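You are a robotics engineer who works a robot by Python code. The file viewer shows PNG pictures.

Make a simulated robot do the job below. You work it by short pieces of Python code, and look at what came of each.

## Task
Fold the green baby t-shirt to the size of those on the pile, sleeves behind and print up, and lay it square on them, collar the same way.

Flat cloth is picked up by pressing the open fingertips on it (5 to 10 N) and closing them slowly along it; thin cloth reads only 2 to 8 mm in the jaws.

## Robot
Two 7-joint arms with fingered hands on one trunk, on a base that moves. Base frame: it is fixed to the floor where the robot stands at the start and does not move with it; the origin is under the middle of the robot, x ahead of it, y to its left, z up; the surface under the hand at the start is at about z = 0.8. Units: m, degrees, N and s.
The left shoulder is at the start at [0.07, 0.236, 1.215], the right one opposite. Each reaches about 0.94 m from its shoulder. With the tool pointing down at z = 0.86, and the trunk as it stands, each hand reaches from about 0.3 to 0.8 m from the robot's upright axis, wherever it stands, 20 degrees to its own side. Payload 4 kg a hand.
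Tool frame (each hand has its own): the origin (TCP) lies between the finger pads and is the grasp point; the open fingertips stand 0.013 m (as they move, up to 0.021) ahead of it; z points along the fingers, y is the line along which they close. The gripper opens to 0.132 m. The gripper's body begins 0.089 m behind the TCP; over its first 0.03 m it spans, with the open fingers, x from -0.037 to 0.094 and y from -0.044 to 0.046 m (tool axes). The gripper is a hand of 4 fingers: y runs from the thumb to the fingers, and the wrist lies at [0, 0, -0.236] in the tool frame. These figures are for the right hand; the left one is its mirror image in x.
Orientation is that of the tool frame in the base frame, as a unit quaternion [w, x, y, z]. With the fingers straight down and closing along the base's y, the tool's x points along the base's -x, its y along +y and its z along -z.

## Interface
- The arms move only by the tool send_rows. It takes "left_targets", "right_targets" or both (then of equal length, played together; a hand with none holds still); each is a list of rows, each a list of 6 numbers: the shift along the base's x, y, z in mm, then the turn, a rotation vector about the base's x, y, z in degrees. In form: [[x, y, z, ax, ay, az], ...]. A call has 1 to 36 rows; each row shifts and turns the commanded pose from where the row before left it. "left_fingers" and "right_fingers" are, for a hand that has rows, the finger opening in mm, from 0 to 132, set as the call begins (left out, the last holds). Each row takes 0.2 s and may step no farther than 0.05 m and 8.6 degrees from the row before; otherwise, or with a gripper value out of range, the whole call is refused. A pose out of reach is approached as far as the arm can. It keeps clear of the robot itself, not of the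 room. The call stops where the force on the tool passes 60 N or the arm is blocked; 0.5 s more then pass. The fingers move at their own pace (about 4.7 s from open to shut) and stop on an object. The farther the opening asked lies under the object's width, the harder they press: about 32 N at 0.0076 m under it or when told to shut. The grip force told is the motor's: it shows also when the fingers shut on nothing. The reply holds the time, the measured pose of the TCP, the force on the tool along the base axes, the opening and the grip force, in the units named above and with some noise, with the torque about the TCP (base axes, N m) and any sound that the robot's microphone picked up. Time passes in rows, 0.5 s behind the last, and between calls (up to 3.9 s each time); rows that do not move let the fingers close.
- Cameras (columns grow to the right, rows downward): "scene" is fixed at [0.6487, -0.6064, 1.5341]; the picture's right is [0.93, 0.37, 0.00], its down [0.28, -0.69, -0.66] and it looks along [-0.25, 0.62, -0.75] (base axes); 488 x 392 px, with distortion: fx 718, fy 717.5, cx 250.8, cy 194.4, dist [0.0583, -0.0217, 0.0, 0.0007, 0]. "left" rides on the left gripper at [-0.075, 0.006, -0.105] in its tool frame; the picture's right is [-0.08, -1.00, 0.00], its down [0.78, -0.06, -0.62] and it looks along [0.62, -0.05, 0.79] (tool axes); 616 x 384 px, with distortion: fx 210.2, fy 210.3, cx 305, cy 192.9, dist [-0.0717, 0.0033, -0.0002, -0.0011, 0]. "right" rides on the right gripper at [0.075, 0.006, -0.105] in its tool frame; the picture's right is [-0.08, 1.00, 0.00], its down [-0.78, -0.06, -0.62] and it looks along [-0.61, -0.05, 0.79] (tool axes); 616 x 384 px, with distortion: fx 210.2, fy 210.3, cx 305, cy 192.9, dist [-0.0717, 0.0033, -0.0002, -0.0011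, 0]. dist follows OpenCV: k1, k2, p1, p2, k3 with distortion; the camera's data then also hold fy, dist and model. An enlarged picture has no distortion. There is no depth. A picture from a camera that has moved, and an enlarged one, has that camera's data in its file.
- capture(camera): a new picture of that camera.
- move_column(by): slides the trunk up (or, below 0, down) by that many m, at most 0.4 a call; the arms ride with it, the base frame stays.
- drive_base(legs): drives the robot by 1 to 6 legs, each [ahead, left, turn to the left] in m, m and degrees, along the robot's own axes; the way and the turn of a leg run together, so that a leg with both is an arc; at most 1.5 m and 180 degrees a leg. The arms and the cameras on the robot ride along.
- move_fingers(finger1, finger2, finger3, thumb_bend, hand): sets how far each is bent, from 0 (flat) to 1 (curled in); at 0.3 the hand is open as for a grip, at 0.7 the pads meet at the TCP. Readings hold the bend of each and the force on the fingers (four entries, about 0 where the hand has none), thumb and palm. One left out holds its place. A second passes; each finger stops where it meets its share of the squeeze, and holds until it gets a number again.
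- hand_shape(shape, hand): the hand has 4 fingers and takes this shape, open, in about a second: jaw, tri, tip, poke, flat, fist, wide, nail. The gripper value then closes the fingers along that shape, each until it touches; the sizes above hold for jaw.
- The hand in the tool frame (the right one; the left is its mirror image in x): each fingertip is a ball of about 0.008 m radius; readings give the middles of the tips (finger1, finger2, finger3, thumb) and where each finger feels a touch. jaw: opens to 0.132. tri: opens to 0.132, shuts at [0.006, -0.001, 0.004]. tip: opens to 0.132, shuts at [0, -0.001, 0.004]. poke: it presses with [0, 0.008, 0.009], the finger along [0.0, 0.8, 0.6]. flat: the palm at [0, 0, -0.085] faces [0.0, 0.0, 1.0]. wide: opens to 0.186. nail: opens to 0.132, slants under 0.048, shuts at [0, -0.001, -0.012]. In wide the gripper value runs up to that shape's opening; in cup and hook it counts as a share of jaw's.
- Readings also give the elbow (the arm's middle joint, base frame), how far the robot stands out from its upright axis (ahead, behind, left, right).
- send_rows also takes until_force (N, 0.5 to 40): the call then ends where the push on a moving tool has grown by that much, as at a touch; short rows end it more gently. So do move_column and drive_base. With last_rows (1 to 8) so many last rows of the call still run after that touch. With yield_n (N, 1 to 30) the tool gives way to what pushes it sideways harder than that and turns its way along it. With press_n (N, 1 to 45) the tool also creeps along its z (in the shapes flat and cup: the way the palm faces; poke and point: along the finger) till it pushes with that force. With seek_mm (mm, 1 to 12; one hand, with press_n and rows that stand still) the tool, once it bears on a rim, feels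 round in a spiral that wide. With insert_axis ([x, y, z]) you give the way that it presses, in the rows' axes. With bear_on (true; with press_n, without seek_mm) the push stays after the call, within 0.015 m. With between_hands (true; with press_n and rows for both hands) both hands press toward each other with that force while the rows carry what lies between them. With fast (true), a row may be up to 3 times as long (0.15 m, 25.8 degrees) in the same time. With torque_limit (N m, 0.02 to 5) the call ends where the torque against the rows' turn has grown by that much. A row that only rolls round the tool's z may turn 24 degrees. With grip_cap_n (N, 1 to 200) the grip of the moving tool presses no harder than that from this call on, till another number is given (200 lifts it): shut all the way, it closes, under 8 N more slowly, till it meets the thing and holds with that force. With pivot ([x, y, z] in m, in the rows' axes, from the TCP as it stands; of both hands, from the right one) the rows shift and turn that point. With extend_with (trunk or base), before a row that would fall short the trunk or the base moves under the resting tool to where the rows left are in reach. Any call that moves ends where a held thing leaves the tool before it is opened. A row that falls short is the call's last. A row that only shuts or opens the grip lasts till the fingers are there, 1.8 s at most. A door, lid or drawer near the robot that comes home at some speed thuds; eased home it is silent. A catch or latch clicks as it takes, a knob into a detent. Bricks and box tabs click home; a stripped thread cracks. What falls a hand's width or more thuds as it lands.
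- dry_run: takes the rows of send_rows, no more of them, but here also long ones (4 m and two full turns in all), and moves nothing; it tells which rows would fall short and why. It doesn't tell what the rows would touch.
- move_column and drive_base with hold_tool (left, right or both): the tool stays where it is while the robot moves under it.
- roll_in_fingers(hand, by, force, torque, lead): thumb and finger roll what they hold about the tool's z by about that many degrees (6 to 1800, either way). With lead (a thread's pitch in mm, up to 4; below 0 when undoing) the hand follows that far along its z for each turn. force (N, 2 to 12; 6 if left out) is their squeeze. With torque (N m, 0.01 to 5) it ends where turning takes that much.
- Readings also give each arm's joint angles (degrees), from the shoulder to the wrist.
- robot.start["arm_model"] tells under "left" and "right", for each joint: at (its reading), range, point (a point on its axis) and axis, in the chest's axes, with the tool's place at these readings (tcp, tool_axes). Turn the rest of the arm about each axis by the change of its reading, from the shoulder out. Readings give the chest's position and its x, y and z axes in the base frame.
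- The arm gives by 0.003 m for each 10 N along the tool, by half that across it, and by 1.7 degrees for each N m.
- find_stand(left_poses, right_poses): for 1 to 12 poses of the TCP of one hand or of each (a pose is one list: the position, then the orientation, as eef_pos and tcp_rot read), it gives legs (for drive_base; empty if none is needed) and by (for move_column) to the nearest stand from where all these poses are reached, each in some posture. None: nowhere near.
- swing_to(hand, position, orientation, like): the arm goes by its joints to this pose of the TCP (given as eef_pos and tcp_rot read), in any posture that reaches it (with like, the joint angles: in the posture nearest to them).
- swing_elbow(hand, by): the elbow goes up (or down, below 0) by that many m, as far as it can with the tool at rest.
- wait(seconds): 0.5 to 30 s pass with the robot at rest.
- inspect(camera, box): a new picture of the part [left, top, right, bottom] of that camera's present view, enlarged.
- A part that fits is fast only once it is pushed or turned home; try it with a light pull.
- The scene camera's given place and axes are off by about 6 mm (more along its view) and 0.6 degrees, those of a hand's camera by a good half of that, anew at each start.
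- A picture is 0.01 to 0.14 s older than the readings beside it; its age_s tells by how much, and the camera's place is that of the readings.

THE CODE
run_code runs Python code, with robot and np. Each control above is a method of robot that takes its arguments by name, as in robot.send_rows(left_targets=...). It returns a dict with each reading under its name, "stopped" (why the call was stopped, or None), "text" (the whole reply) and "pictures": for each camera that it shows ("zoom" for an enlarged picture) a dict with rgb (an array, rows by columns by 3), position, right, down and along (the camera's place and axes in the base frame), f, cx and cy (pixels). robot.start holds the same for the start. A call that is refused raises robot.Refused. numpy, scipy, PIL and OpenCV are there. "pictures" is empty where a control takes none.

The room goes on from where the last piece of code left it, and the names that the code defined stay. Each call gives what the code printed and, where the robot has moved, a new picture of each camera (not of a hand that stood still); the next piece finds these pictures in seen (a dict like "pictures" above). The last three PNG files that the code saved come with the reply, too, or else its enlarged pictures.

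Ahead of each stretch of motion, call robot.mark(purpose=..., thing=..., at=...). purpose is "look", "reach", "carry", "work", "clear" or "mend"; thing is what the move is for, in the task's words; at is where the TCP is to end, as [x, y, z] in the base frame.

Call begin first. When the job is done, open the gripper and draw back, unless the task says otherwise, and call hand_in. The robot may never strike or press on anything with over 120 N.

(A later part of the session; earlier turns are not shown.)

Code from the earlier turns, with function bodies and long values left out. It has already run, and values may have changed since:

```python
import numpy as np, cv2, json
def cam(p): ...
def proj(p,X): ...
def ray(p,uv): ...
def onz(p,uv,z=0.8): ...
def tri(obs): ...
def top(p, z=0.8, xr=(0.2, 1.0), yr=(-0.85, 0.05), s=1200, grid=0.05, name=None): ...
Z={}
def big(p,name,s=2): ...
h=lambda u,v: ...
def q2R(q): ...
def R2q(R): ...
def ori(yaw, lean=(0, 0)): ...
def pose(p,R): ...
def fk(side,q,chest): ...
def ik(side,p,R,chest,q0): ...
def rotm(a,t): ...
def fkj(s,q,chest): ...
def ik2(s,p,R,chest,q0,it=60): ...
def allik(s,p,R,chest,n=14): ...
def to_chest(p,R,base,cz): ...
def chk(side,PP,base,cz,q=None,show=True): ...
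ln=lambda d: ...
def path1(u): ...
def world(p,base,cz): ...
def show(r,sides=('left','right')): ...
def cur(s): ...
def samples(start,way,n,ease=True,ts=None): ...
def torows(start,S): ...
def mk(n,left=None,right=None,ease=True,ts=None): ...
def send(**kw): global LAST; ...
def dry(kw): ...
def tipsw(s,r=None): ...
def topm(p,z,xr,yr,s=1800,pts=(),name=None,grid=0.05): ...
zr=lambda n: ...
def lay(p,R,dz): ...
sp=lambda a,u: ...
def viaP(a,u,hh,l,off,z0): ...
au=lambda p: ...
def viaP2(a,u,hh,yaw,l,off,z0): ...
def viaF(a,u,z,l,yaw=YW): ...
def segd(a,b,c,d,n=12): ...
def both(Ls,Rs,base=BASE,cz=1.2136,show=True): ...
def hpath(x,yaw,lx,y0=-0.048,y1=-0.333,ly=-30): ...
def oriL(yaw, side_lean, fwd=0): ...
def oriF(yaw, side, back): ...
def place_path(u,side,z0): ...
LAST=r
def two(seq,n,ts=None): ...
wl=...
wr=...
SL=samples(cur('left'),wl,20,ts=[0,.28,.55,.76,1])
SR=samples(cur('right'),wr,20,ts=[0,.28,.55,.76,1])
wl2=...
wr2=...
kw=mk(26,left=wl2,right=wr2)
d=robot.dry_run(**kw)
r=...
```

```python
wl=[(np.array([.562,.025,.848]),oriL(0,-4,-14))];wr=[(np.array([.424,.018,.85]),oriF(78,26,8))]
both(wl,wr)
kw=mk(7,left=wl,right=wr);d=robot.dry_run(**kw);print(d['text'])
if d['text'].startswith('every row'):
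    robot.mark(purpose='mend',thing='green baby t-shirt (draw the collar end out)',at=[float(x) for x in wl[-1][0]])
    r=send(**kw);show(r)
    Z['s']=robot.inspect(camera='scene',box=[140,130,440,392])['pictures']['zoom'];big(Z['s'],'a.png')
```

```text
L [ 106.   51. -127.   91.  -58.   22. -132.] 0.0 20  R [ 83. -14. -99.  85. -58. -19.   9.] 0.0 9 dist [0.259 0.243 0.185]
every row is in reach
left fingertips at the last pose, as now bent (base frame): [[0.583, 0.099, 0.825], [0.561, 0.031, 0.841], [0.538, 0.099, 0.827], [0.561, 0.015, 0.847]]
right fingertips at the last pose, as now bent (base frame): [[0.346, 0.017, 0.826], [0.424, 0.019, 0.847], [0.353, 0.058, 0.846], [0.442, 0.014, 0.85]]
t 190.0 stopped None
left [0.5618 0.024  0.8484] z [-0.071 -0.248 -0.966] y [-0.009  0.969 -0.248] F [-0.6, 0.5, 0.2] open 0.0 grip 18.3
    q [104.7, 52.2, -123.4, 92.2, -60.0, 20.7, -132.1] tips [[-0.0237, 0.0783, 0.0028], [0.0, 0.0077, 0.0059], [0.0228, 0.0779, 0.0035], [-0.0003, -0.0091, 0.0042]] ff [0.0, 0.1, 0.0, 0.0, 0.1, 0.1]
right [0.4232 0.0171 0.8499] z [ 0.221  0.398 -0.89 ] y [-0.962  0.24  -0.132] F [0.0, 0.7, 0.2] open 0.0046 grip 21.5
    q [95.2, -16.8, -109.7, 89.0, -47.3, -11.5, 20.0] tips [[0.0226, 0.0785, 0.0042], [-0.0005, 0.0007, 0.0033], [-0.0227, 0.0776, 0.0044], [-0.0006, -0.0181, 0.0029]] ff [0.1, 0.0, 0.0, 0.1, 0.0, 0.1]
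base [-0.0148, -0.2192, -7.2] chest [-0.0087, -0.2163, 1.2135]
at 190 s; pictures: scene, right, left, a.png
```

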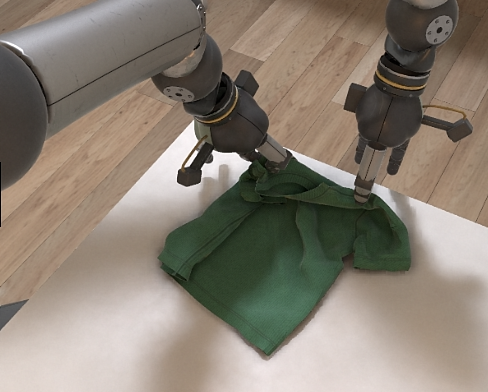

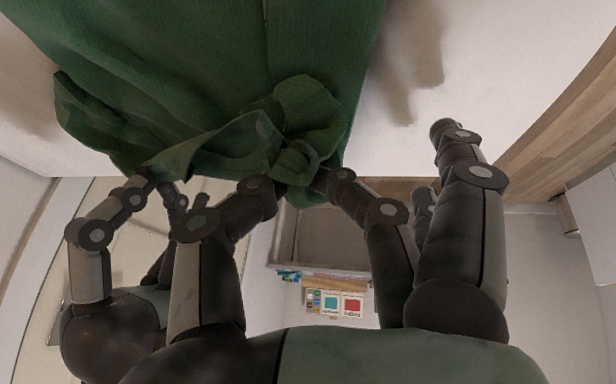

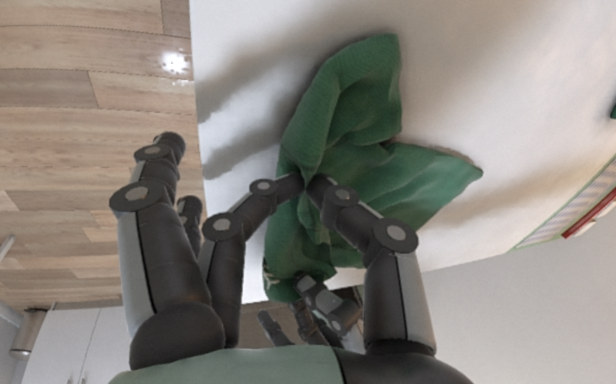

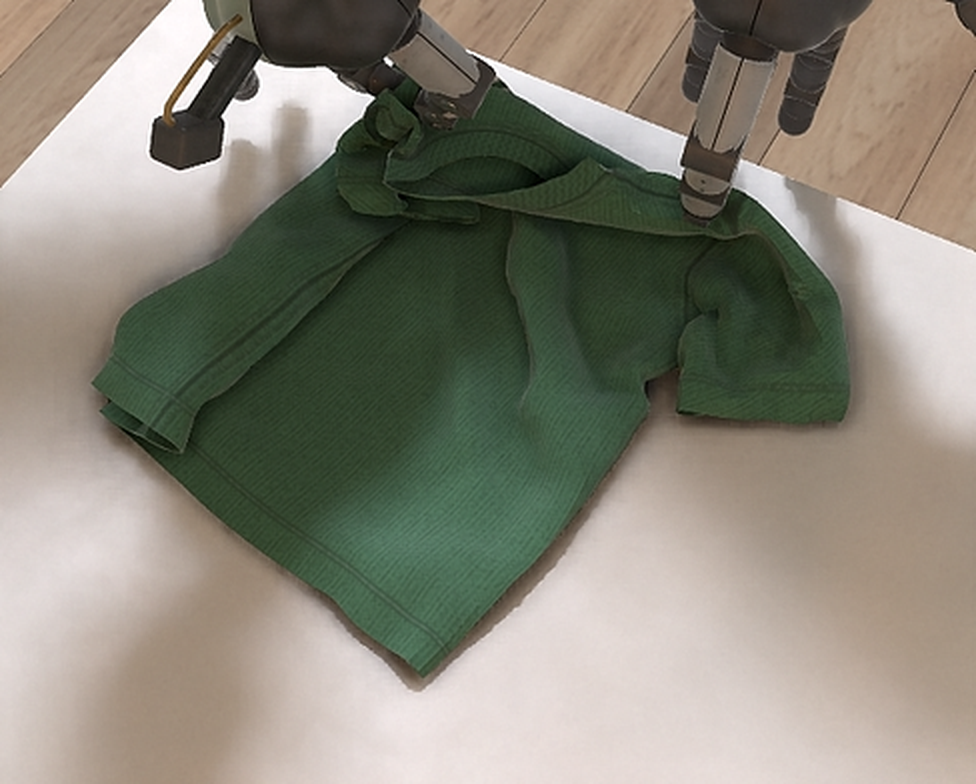

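```python
wl=[(np.array([.562,-.085,.846]),oriL(0,-4,-6))];wr=[(np.array([.428,-.088,.844]),oriF(82,15,7))]
kw=mk(9,left=wl,right=wr);d=robot.dry_run(**kw);print(d['text'][:100])
if d['text'].startswith('every row'):
    robot.mark(purpose='mend',thing='green baby t-shirt (slide it back from the edge and let go)',at=[float(x) for x in wl[-1][0]])
    r=send(**kw)
    r=send(left_targets=zr(6),right_targets=zr(6),left_fingers=32,right_fingers=32);show(r)
    Z['s']=robot.inspect(camera='scene',box=[110,160,420,392])['pictures']['zoom'];big(Z['s'],'a.png')
    Z['r']=robot.inspect(camera='right',box=[140,50,420,260])['pictures']['zoom'];big(Z['r'],'b.png')
```

```text
every row is in reach
left fingertips at the last pose, as now bent (base frame): [[0.584, -0.008, 0
t 194.9 stopped None
left [ 0.5611 -0.085   0.846 ] z [-0.072 -0.104 -0.992] y [-0.002  0.995 -0.104] F [-0.1, 0.3, 0.1] open 0.0326 grip 0.1
    q [101.9, 35.2, -119.0, 92.0, -64.0, 15.0, -116.2] tips [[-0.0235, 0.1027, -0.0122], [0.0002, 0.0234, 0.0049], [0.0232, 0.0979, -0.0086], [0.0004, -0.026, 0.0022]] ff [0.0, 0.1, 0.1, 0.0, 0.1, 0.1]
right [ 0.4282 -0.0879  0.844 ] z [ 0.156  0.246 -0.957] y [-0.981  0.152 -0.121] F [-0.2, 0.5, 0.5] open 0.0329 grip 0.1
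    q [99.6, -8.1, -112.1, 97.1, -52.8, -4.6, 15.9] tips [[0.0222, 0.1, -0.0097], [-0.0001, 0.0236, 0.0049], [-0.0232, 0.102, -0.0117], [0.0, -0.0263, 0.0028]] ff [0.0, 0.0, 0.0, 0.1, 0.0, 0.0]
base [-0.0148, -0.2192, -7.2] chest [-0.0085, -0.2173, 1.214]
at 195 s; pictures: scene, right, left, a.png, b.png
```

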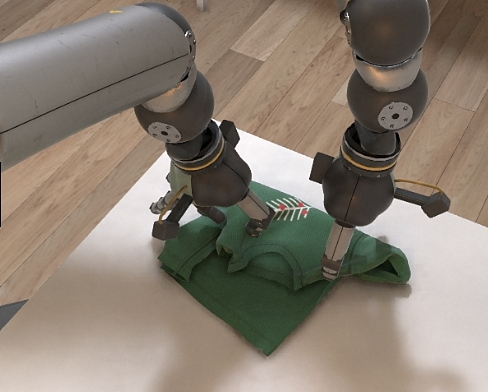

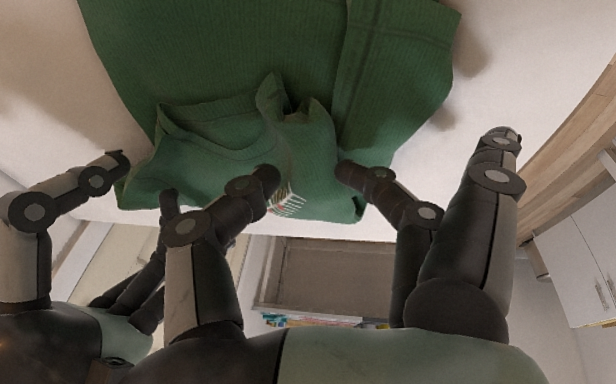

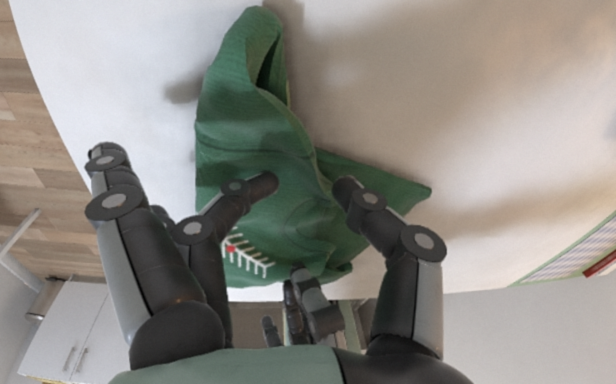

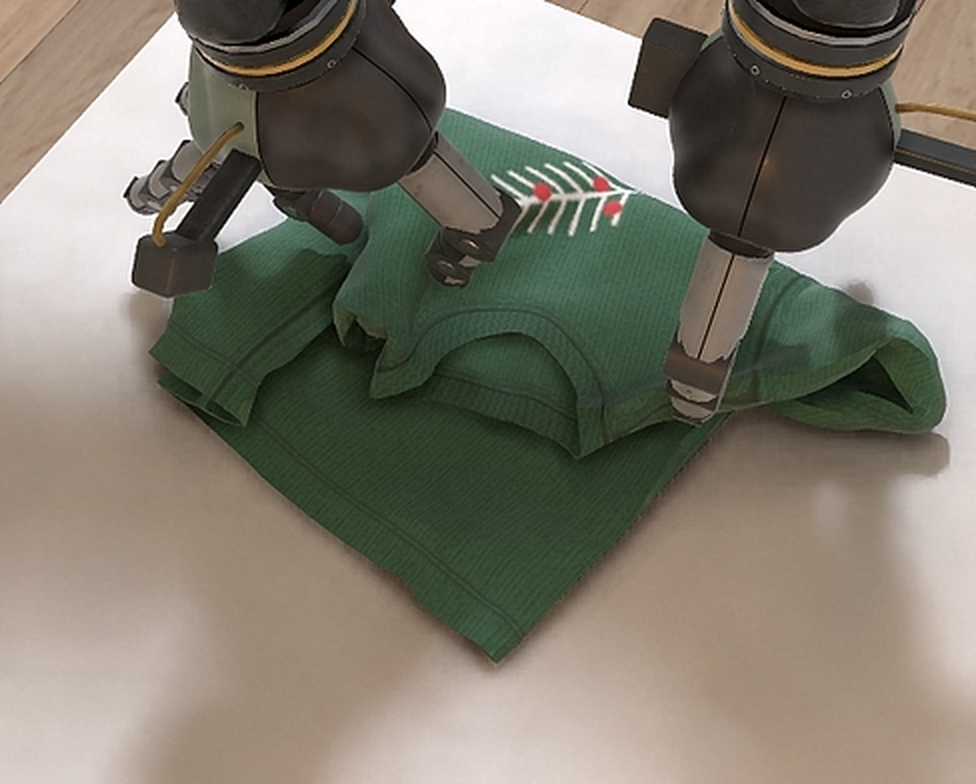

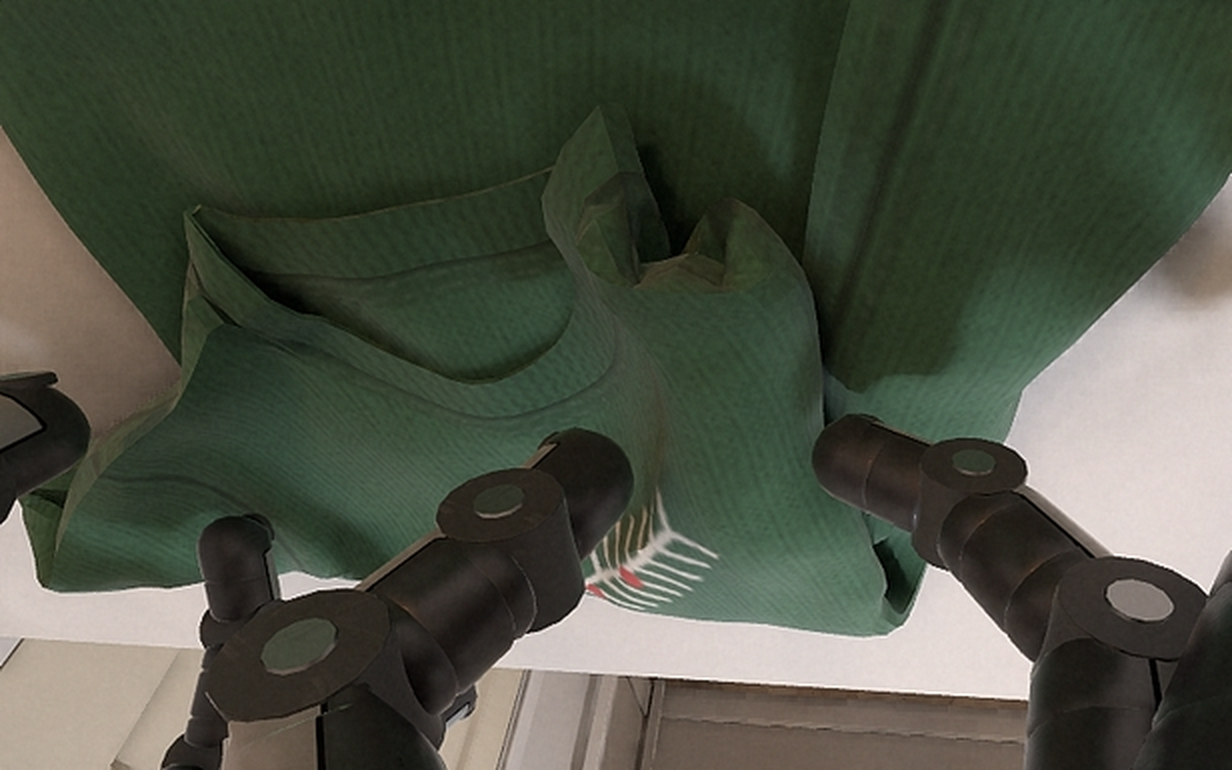

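```python
pl,Rl=cur('left');pr,Rr=cur('right');n=20
SR=samples(cur('right'),[(pr+[-.004,0,0.035],oriF(82,15,6)),(np.array([.405,-.17,.915]),oriF(82,15,4)),(np.array([.39,-.31,.92]),oriF(82,12,0))],n,ts=[0,.15,.42,1])
SL=samples(cur('left'),[(pl+[0,0,0.04],oriL(0,-4,-2)),(np.array([.53,-.07,.91]),oriL(-25,0,4)),(np.array([.425,-.088,.89]),oriL(-68,4,14))],n,ts=[0,.2,.52,1])
both(SL[3::4],SR[3::4])
kw=dict(left_targets=torows(cur('left'),SL),right_targets=torows(cur('right'),SR));d=robot.dry_run(**kw);print(d['text'][:300])
if d['text'].startswith('every row'):
    robot.mark(purpose='mend',thing='green baby t-shirt (near shoulder)',at=[.425,-.088,.89])
    r=send(**kw);show(r)
    V20={k:robot.capture(camera=k)['pictures'][k] for k in ('scene','left','right')}
    Z['s']=robot.inspect(camera='scene',box=[140,160,330,320])['pictures']['zoom'];big(Z['s'],'a.png')
    Z['r']=robot.inspect(camera='right',box=[210,170,390,310])['pictures']['zoom'];big(Z['r'],'b.png')
    Z['l']=robot.inspect(camera='left',box=[160,50,440,270])['pictures']['zoom'];big(Z['l'],'c.png')
```

```text
L [ 109.   32. -124.   93.  -64.   20. -113.] 0.0 20  R [  98.   -7. -105.   97.  -60.   -3.   14.] 0.0 16 dist [0.19  0.192 0.163]
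  L [ 115.   31. -128.   99.  -65.   18. -122.] 0.0 19  R [ 102.    5. -102.  110.  -63.   -1.   16.] 0.0 21 dist [0.206 0.206 0.186]
  L [ 118.   34. -128.  113.  -65.    9. -133.] 0.0 19  R [ 103.   16. -103.  118.  -63.    1.   13.] 0.0 21 dist [0.221 0.217 0.205]
  L [ 119.   35. -127.  127.  -65.   -3. -142.] 0.0 17  R [ 104.   25. -104.  122.  -64.    4.    9.] 0.0 20 dist [0.244 0.233 0.223]
  L [ 117.   34. -127.  137.  -65.  -12. -145.] 0.0 7  R [ 105.   29. -105.  123.  -64.    6.    5.] 0.0 20 dist [0.263 0.253 0.24 ]
every row is in reach
left fingertips at the last pose, as now bent (base frame): [[0.523, -0.071, 0.928], [0.448, -0.079, 0.891], [0.503, -0.03, 0.92], [0.403, -0.097, 0.881]]
right fingertips at the last pose, as now bent (base frame): [[0.288, -0.321, 0.925], [0.367, -0.306, 0.915], [0.292, -0.27
t 199.5 stopped None
left [ 0.4246 -0.0882  0.89  ] z [ 0.249  0.026 -0.968] y [0.897 0.371 0.241] F [-0.4, -0.3, 0.1] open 0.0326 grip 0.1
    q [115.1, 35.3, -123.3, 137.1, -67.9, -12.7, -144.4] tips [[-0.0235, 0.1027, -0.0122], [0.0002, 0.0234, 0.0049], [0.023, 0.1014, -0.0117], [0.0004, -0.026, 0.0022]] ff [0.0, 0.1, 0.1, 0.0, 0.0, 0.0]
right [ 0.3907 -0.3103  0.9202] z [ 0.033  0.208 -0.978] y [-0.99   0.144 -0.003] F [-0.3, 0.4, 0.3] open 0.0326 grip 0.0
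    q [110.5, 28.8, -111.1, 125.1, -58.7, 6.8, 7.2] tips [[0.0222, 0.1, -0.0097], [-0.0001, 0.0236, 0.0049], [-0.0232, 0.102, -0.0117], [0.0, -0.0263, 0.0028]] ff [0.0, 0.1, 0.0, 0.0, 0.0, 0.1]
base [-0.0148, -0.2192, -7.2] chest [-0.0093, -0.2184, 1.2135]
at 200 s; pictures: scene, right, left, a.png, b.png, c.png
```

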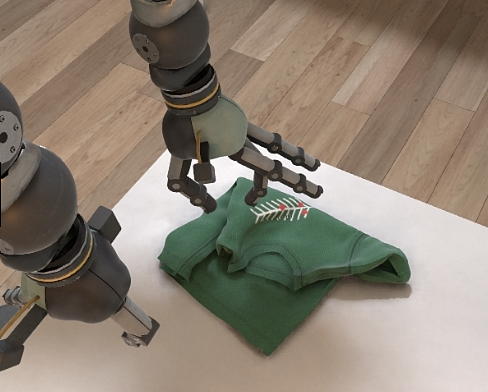

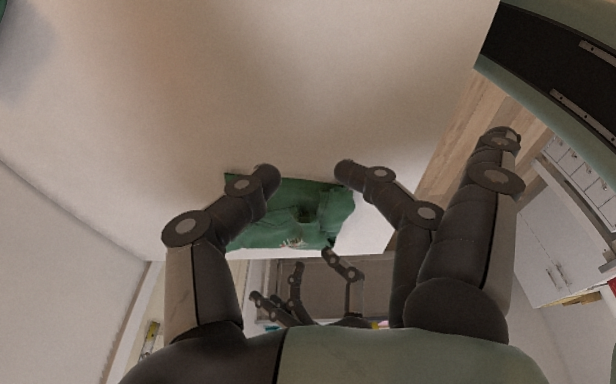

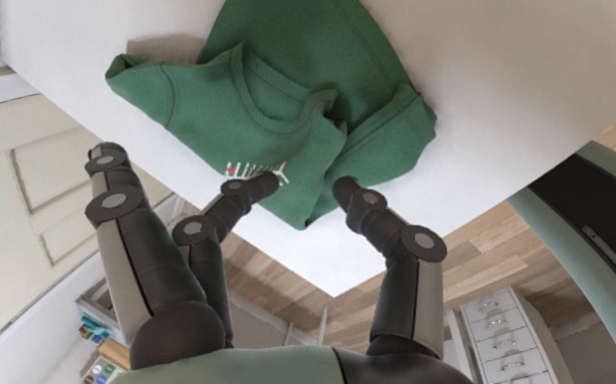

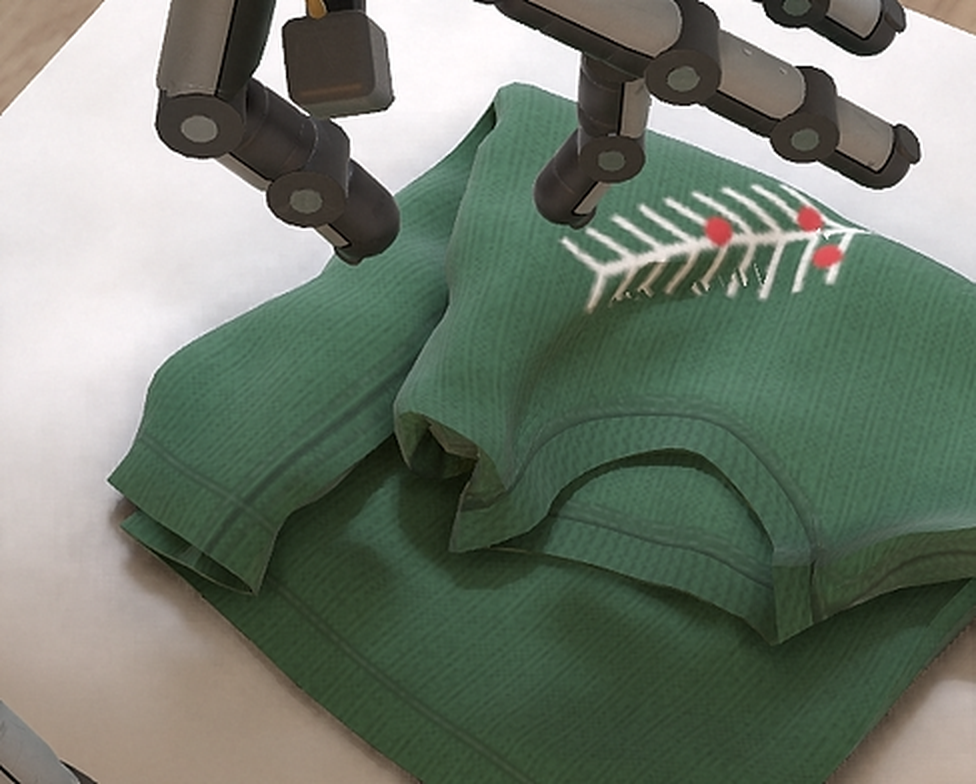

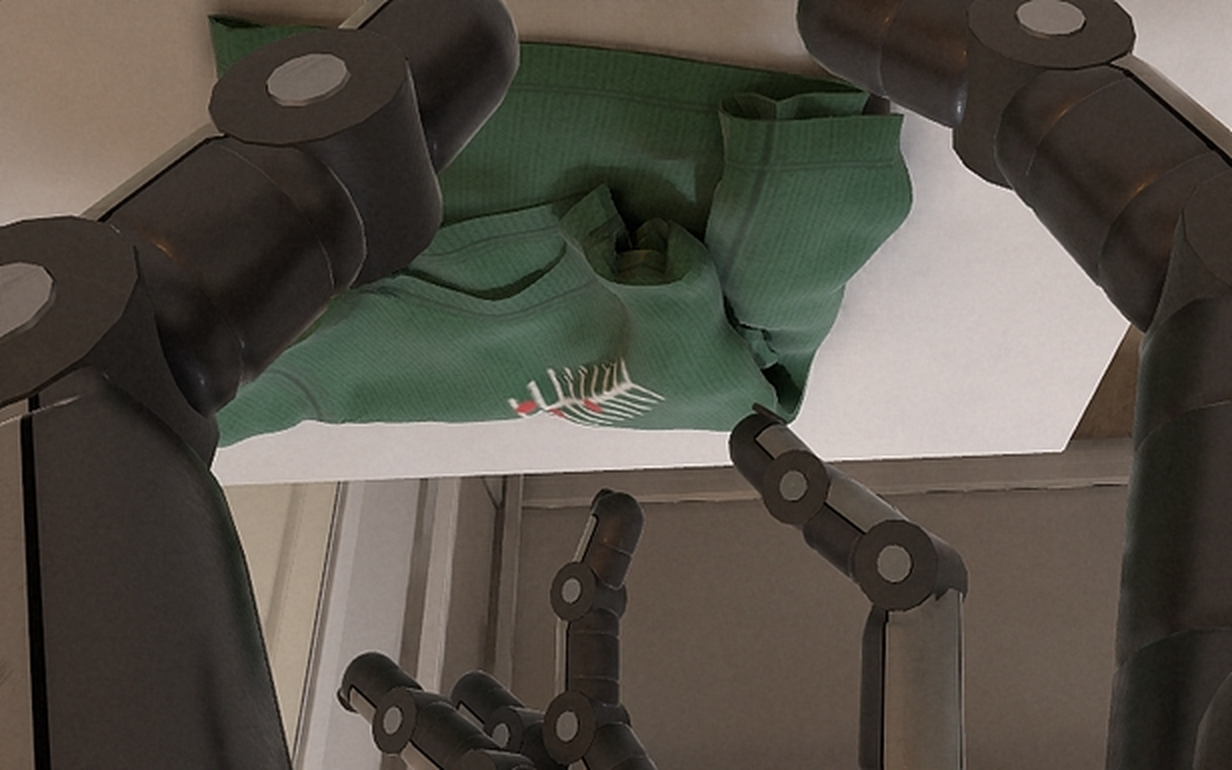

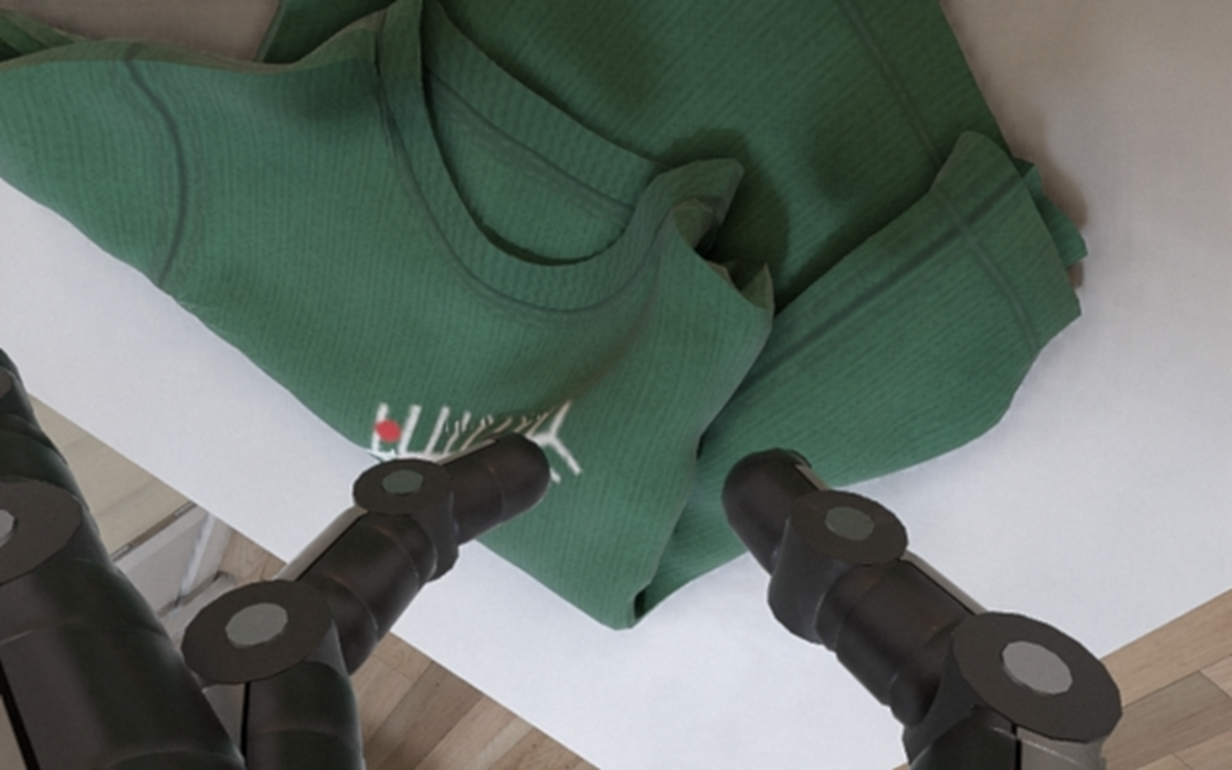

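```python
S20,R20,L20=Z['s'],Z['r'],Z['l']
FF={'tipN':((455,550),(604,185),(742,165)),'shTop':((412,413),(640,287),(762,308)),'shLow':((412,470),(663,220),(767,265)),'edge':((449,290),(742,335),(697,450)),'hemFlap':((108,481),(902,115),(1080,312)),'hemLow':((122,524),(868,94),(1085,252)),'twig':((590,312),(622,360),(568,400))}
for k,(a,b,c) in FF.items():
    X,e=tri([(p,h(*u)) for p,u in ((S20,a),(R20,b),(L20,c))]);X2,e2=tri([(p,h(*u)) for p,u in ((R20,b),(L20,c))]);print(k,X,e,X2,e2)
T=tipsw('left')[[1,3]];print(T)
topm(V20['left'],0.835,(0.33,0.57),(-0.22,0.04),s=3000,pts=T,name='a.png',grid=0.02)
```

```text
tipN [ 0.4364 -0.1339  0.8025] [0.007, 0.0053, 0.0047] [ 0.4407 -0.1293  0.7959] [0.0019, 0.0019]
shTop [ 0.4211 -0.119   0.8342] [0.0087, 0.0129, 0.0084] [ 0.4258 -0.1123  0.8273] [0.0094, 0.0094]
shLow [ 0.4192 -0.1187  0.8086] [0.0079, 0.0073, 0.0051] [ 0.4234 -0.1132  0.8017] [0.0038, 0.0038]
edge [ 0.4072 -0.0689  0.8227] [0.0065, 0.0031, 0.0057] [ 0.4101 -0.0603  0.816 ] [0.0007, 0.0007]
hemFlap [ 0.3437 -0.1444  0.7988] [0.0073, 0.006, 0.0031] [ 0.3469 -0.1422  0.7972] [0.0029, 0.0029]
hemLow [ 0.353  -0.1556  0.7986] [0.0071, 0.0057, 0.003] [ 0.3562 -0.1536  0.7966] [0.0025, 0.0025]
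twig [ 0.4467 -0.0672  0.8285] [0.0069, 0.0062, 0.0066] [ 0.4525 -0.0539  0.8169] [0.0024, 0.0024]
[[ 0.4467 -0.0792  0.8909]
 [ 0.4017 -0.0974  0.8816]]
at 200 s; pictures: a.png
```

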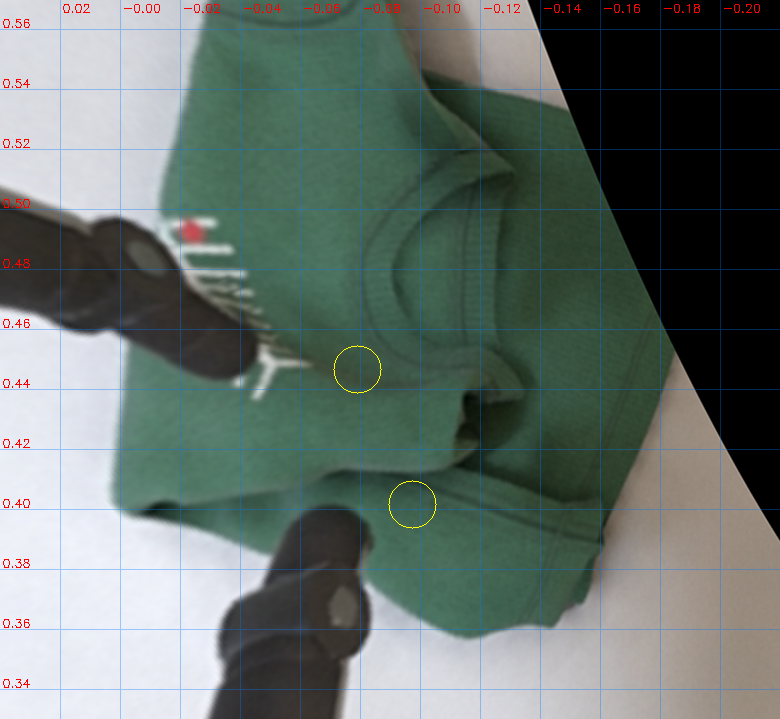

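```python
Rg=oriL(-70,3,8);gl=np.array([.4245,-.095,.826])
r=send(**mk(6,left=[(gl+[0,0,.03],Rg),(gl,Rg)]));show(r,('left',))
r=send(left_targets=zr(7),left_fingers=0,grip_cap_n=20)
r=send(**mk(5,left=[(gl+[0,.012,.055],oriL(-60,3,6))]));show(r,('left',))
Z['s']=robot.inspect(camera='scene',box=[140,150,330,310])['pictures']['zoom'];big(Z['s'],'a.png')
Z['r']=robot.inspect(camera='right',box=[210,170,390,310])['pictures']['zoom'];big(Z['r'],'b.png',1)
```

```text
t 201.3 stopped None
left [ 0.4248 -0.0948  0.8259] z [ 0.149  0.    -0.989] y [0.93  0.339 0.14 ] F [-0.4, 0.0, 0.4] open 0.0326 grip 0.0
    q [106.4, 34.8, -126.8, 128.7, -61.1, -14.4, -155.0] tips [[-0.0235, 0.1027, -0.0122], [0.0002, 0.0234, 0.0049], [0.023, 0.1014, -0.0117], [0.0004, -0.026, 0.0022]] ff [0.0, 0.0, 0.0, 0.0, 0.0, 0.1]
base [-0.0148, -0.2192, -7.2] chest [-0.0093, -0.2186, 1.2137]
t 206.2 stopped None
left [ 0.425  -0.0833  0.8811] z [ 0.112  0.002 -0.994] y [0.859 0.502 0.098] F [-0.4, -0.1, 0.2] open 0.0 grip 20.0
    q [114.2, 38.8, -123.9, 131.7, -65.1, -4.2, -145.0] tips [[-0.0229, 0.0861, -0.0002], [0.0, 0.0084, 0.0058], [0.0232, 0.0802, 0.0027], [0.0004, -0.0115, 0.0041]] ff [0.0, 0.0, 0.1, 0.0, 0.1, 0.0]
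base [-0.0148, -0.2192, -7.2] chest [-0.0094, -0.2186, 1.214]
at 206 s; pictures: scene, left, a.png, b.png
```

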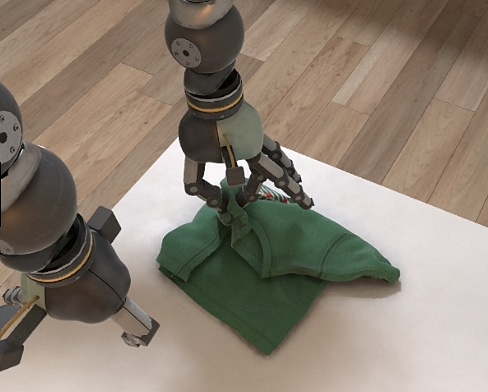

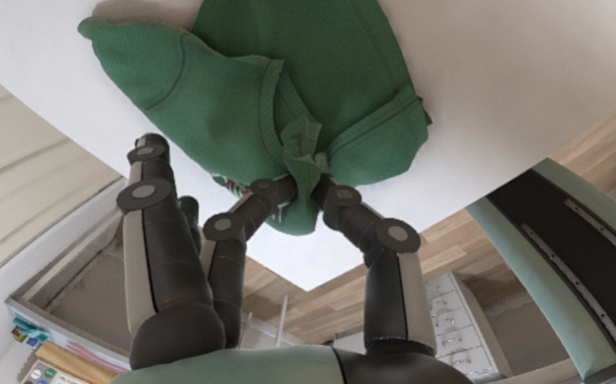

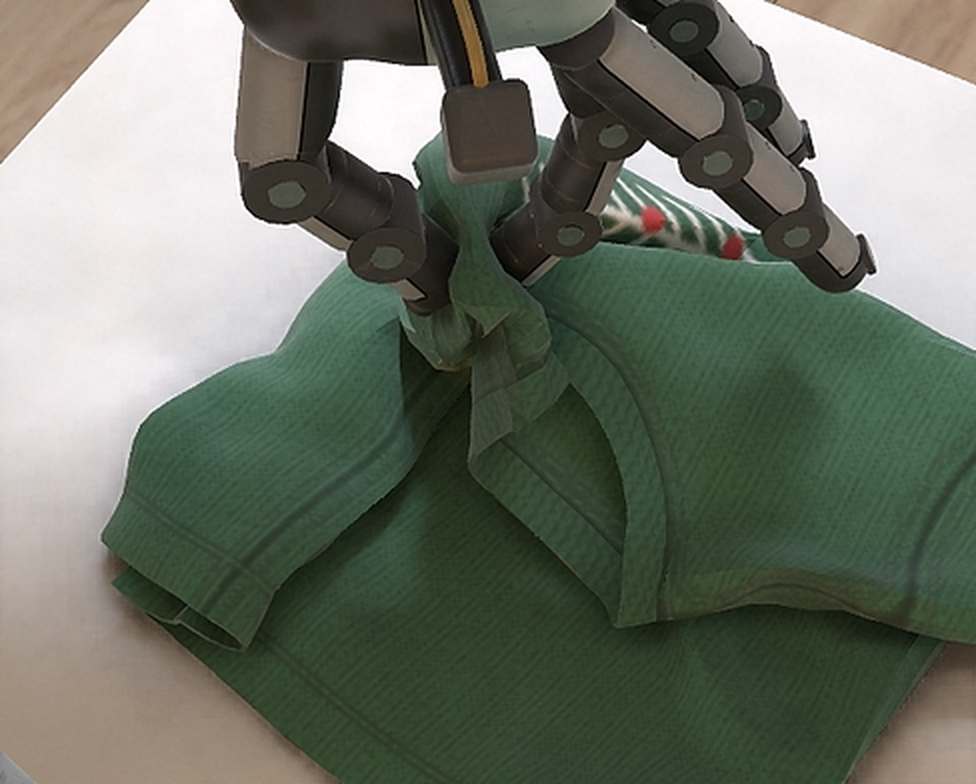

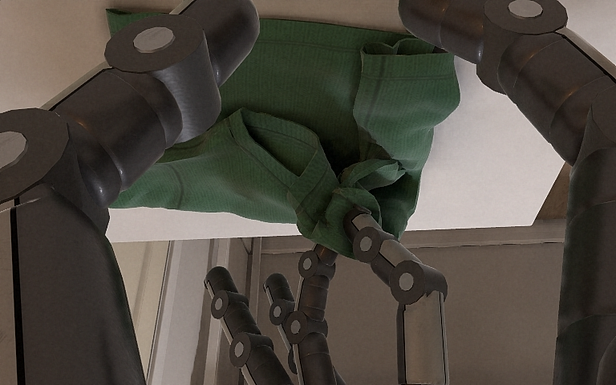

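```python
ps=robot.capture(camera='scene')['pictures']['scene']
pl=robot.capture(camera='left')['pictures']['left']
pr=robot.capture(camera='right')['pictures']['right']
big(ps,'s.png',2); big(pl,'l.png',2); big(pr,'r.png',2)
```

```text
at 206 s; pictures: s.png, l.png, r.png
```

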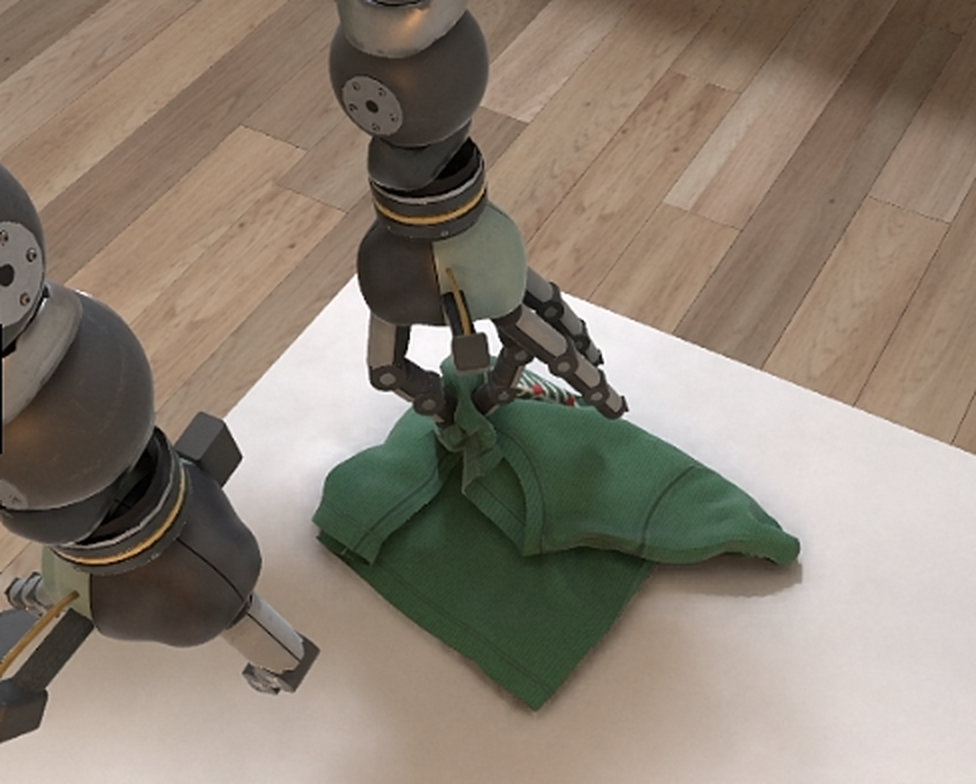

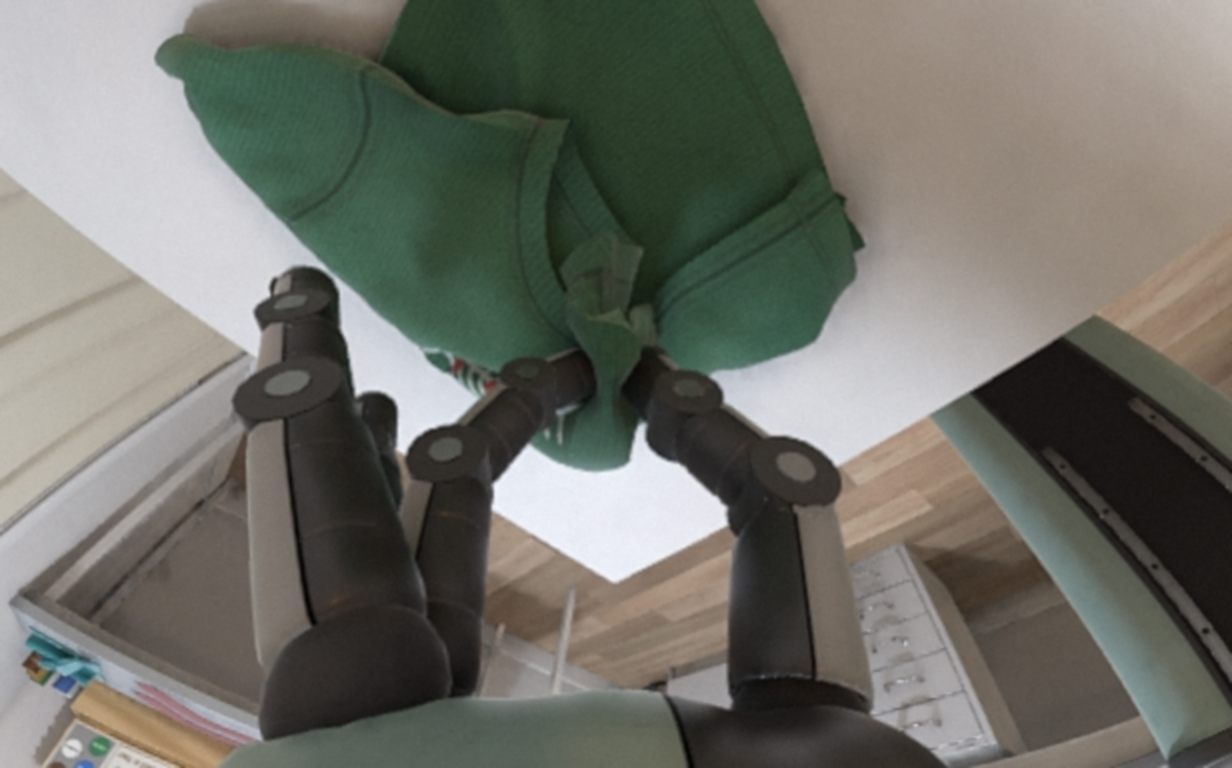

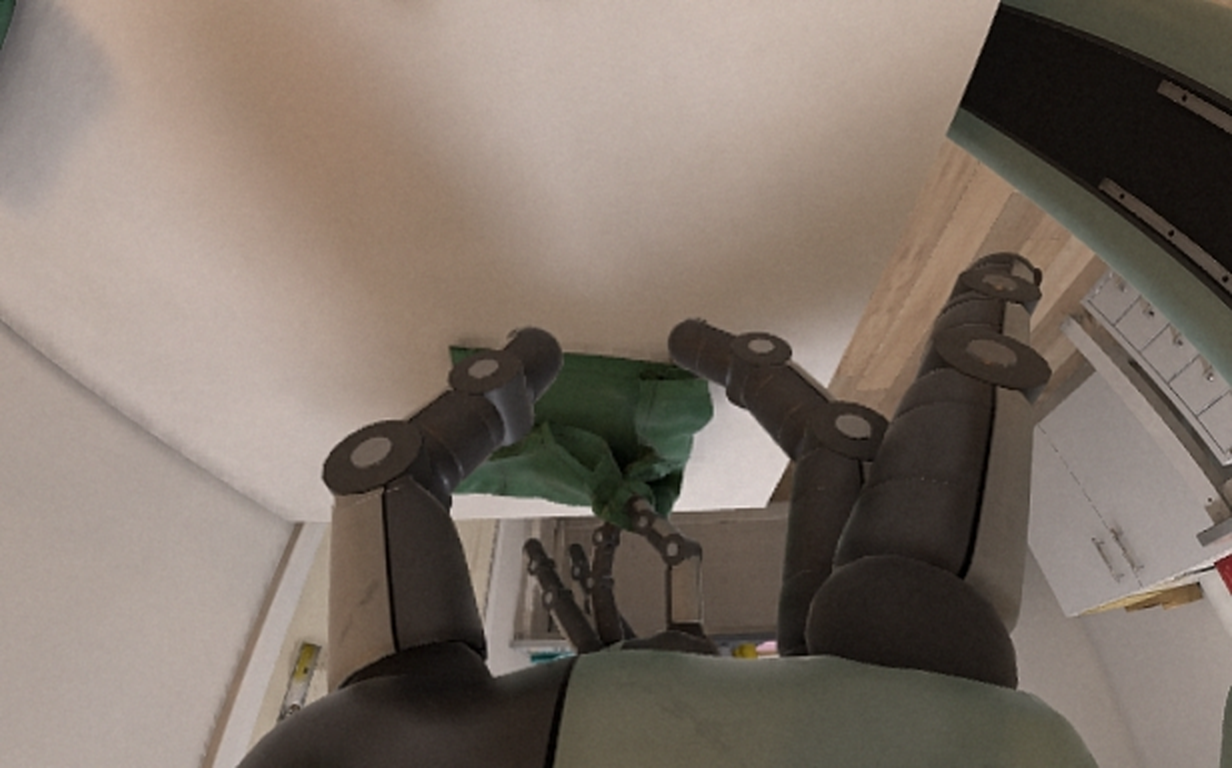

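```python
Lw=[((0.42,-0.02,0.925),oriL(-15,0,3)),((0.415,0.05,0.925),oriL(35,0,0)),((0.41,0.10,0.895),oriF(80,0,0))]
p0,R0r=cur('right')
Rw=[(p0+np.array([0,0.002,0]),R0r),((0.385,-0.27,0.915),oriF(80,10,0)),((0.365,-0.185,0.885),oriF(76,8,0))]
both([(np.array(a),b) for a,b in Lw],[(np.array(a),b) for a,b in Rw],base=LAST['robot x, y, heading'])
kw=mk(23,left=Lw,right=Rw,ts=[0,0.33,0.67,1])
print(np.abs(np.linalg.norm(np.array(kw['left_targets'])[:,3:],axis=1)).max())
dry(kw)
```

```text
L [ 126.   47. -130.  131.  -68.    9. -110.] 0.0 13  R [ 110.   28. -111.  124.  -59.    7.    7.] 0.0 20 dist [0.333 0.322 0.307]
  L [ 129.   64. -133.  131.  -75.    8.  -75.] 0.0 9  R [ 109.   19. -110.  121.  -60.    6.   15.] 0.0 23 dist [0.368 0.359 0.34 ]
  L [ 125.   74. -132.  129.  -78.    3.  -41.] 0.0 6  R [ 105.    3. -108.  114.  -61.    3.   27.] 0.0 23 dist [0.33  0.32  0.303]
8.00275066072165
every row is in reach
left fingertips at the last pose, as now bent (base frame): [[0.329, 0.138, 0.895], [0.402, 0.102, 0.889], [0.327, 0.092, 0.892], [0.421, 0.099, 0.891]]
right fingertips at the last pose, as now bent (base frame): [[0.262, -0.184, 0.892], [0.342, -0.178, 0.88], [0.271, -0.14, 0.9], [0.39, -0.19, 0.882]]
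at 206 s; pictures: scene
```

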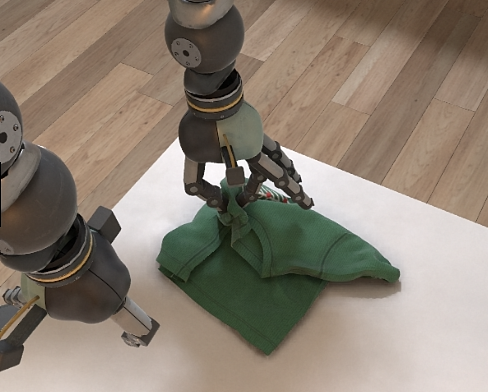

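```python
robot.mark(purpose='mend',thing='green baby t-shirt (open the doubled collar part)',at=[0.41,0.10,0.895])
r=send(**kw);show(r)
ps=robot.capture(camera='scene')['pictures']['scene']
pl=robot.capture(camera='left')['pictures']['left']
pr=robot.capture(camera='right')['pictures']['right']
big(ps,'s.png',2); big(pl,'l.png',2); big(pr,'r.png',2)
```

```text
t 211.3 stopped None
left [0.4095 0.1007 0.8943] z [-0.006 -0.002 -1.   ] y [-0.985  0.173  0.005] F [-0.5, 0.1, 0.2] open 0.0 grip 20.1
    q [122.8, 73.8, -128.8, 128.9, -79.1, 2.5, -40.6] tips [[-0.0229, 0.0861, -0.0002], [0.0005, 0.0079, 0.0079], [0.0232, 0.0802, 0.0027], [0.0007, -0.0103, 0.0035]] ff [0.0, 0.0, 0.1, 0.0, 0.0, 0.0]
right [ 0.3646 -0.1842  0.8851] z [ 0.028  0.133 -0.991] y [-0.971  0.24   0.005] F [-0.2, 0.1, 0.2] open 0.0326 grip 0.1
    q [105.6, 3.2, -108.3, 114.8, -60.8, 3.5, 28.0] tips [[0.0222, 0.1, -0.0097], [-0.0001, 0.0236, 0.0049], [-0.0232, 0.102, -0.0117], [0.0, -0.0263, 0.0028]] ff [0.0, 0.0, 0.0, 0.1, 0.0, 0.1]
base [-0.0148, -0.2192, -7.2] chest [-0.0094, -0.2165, 1.2143]
at 212 s; pictures: scene, right, left, s.png, l.png, r.png
```

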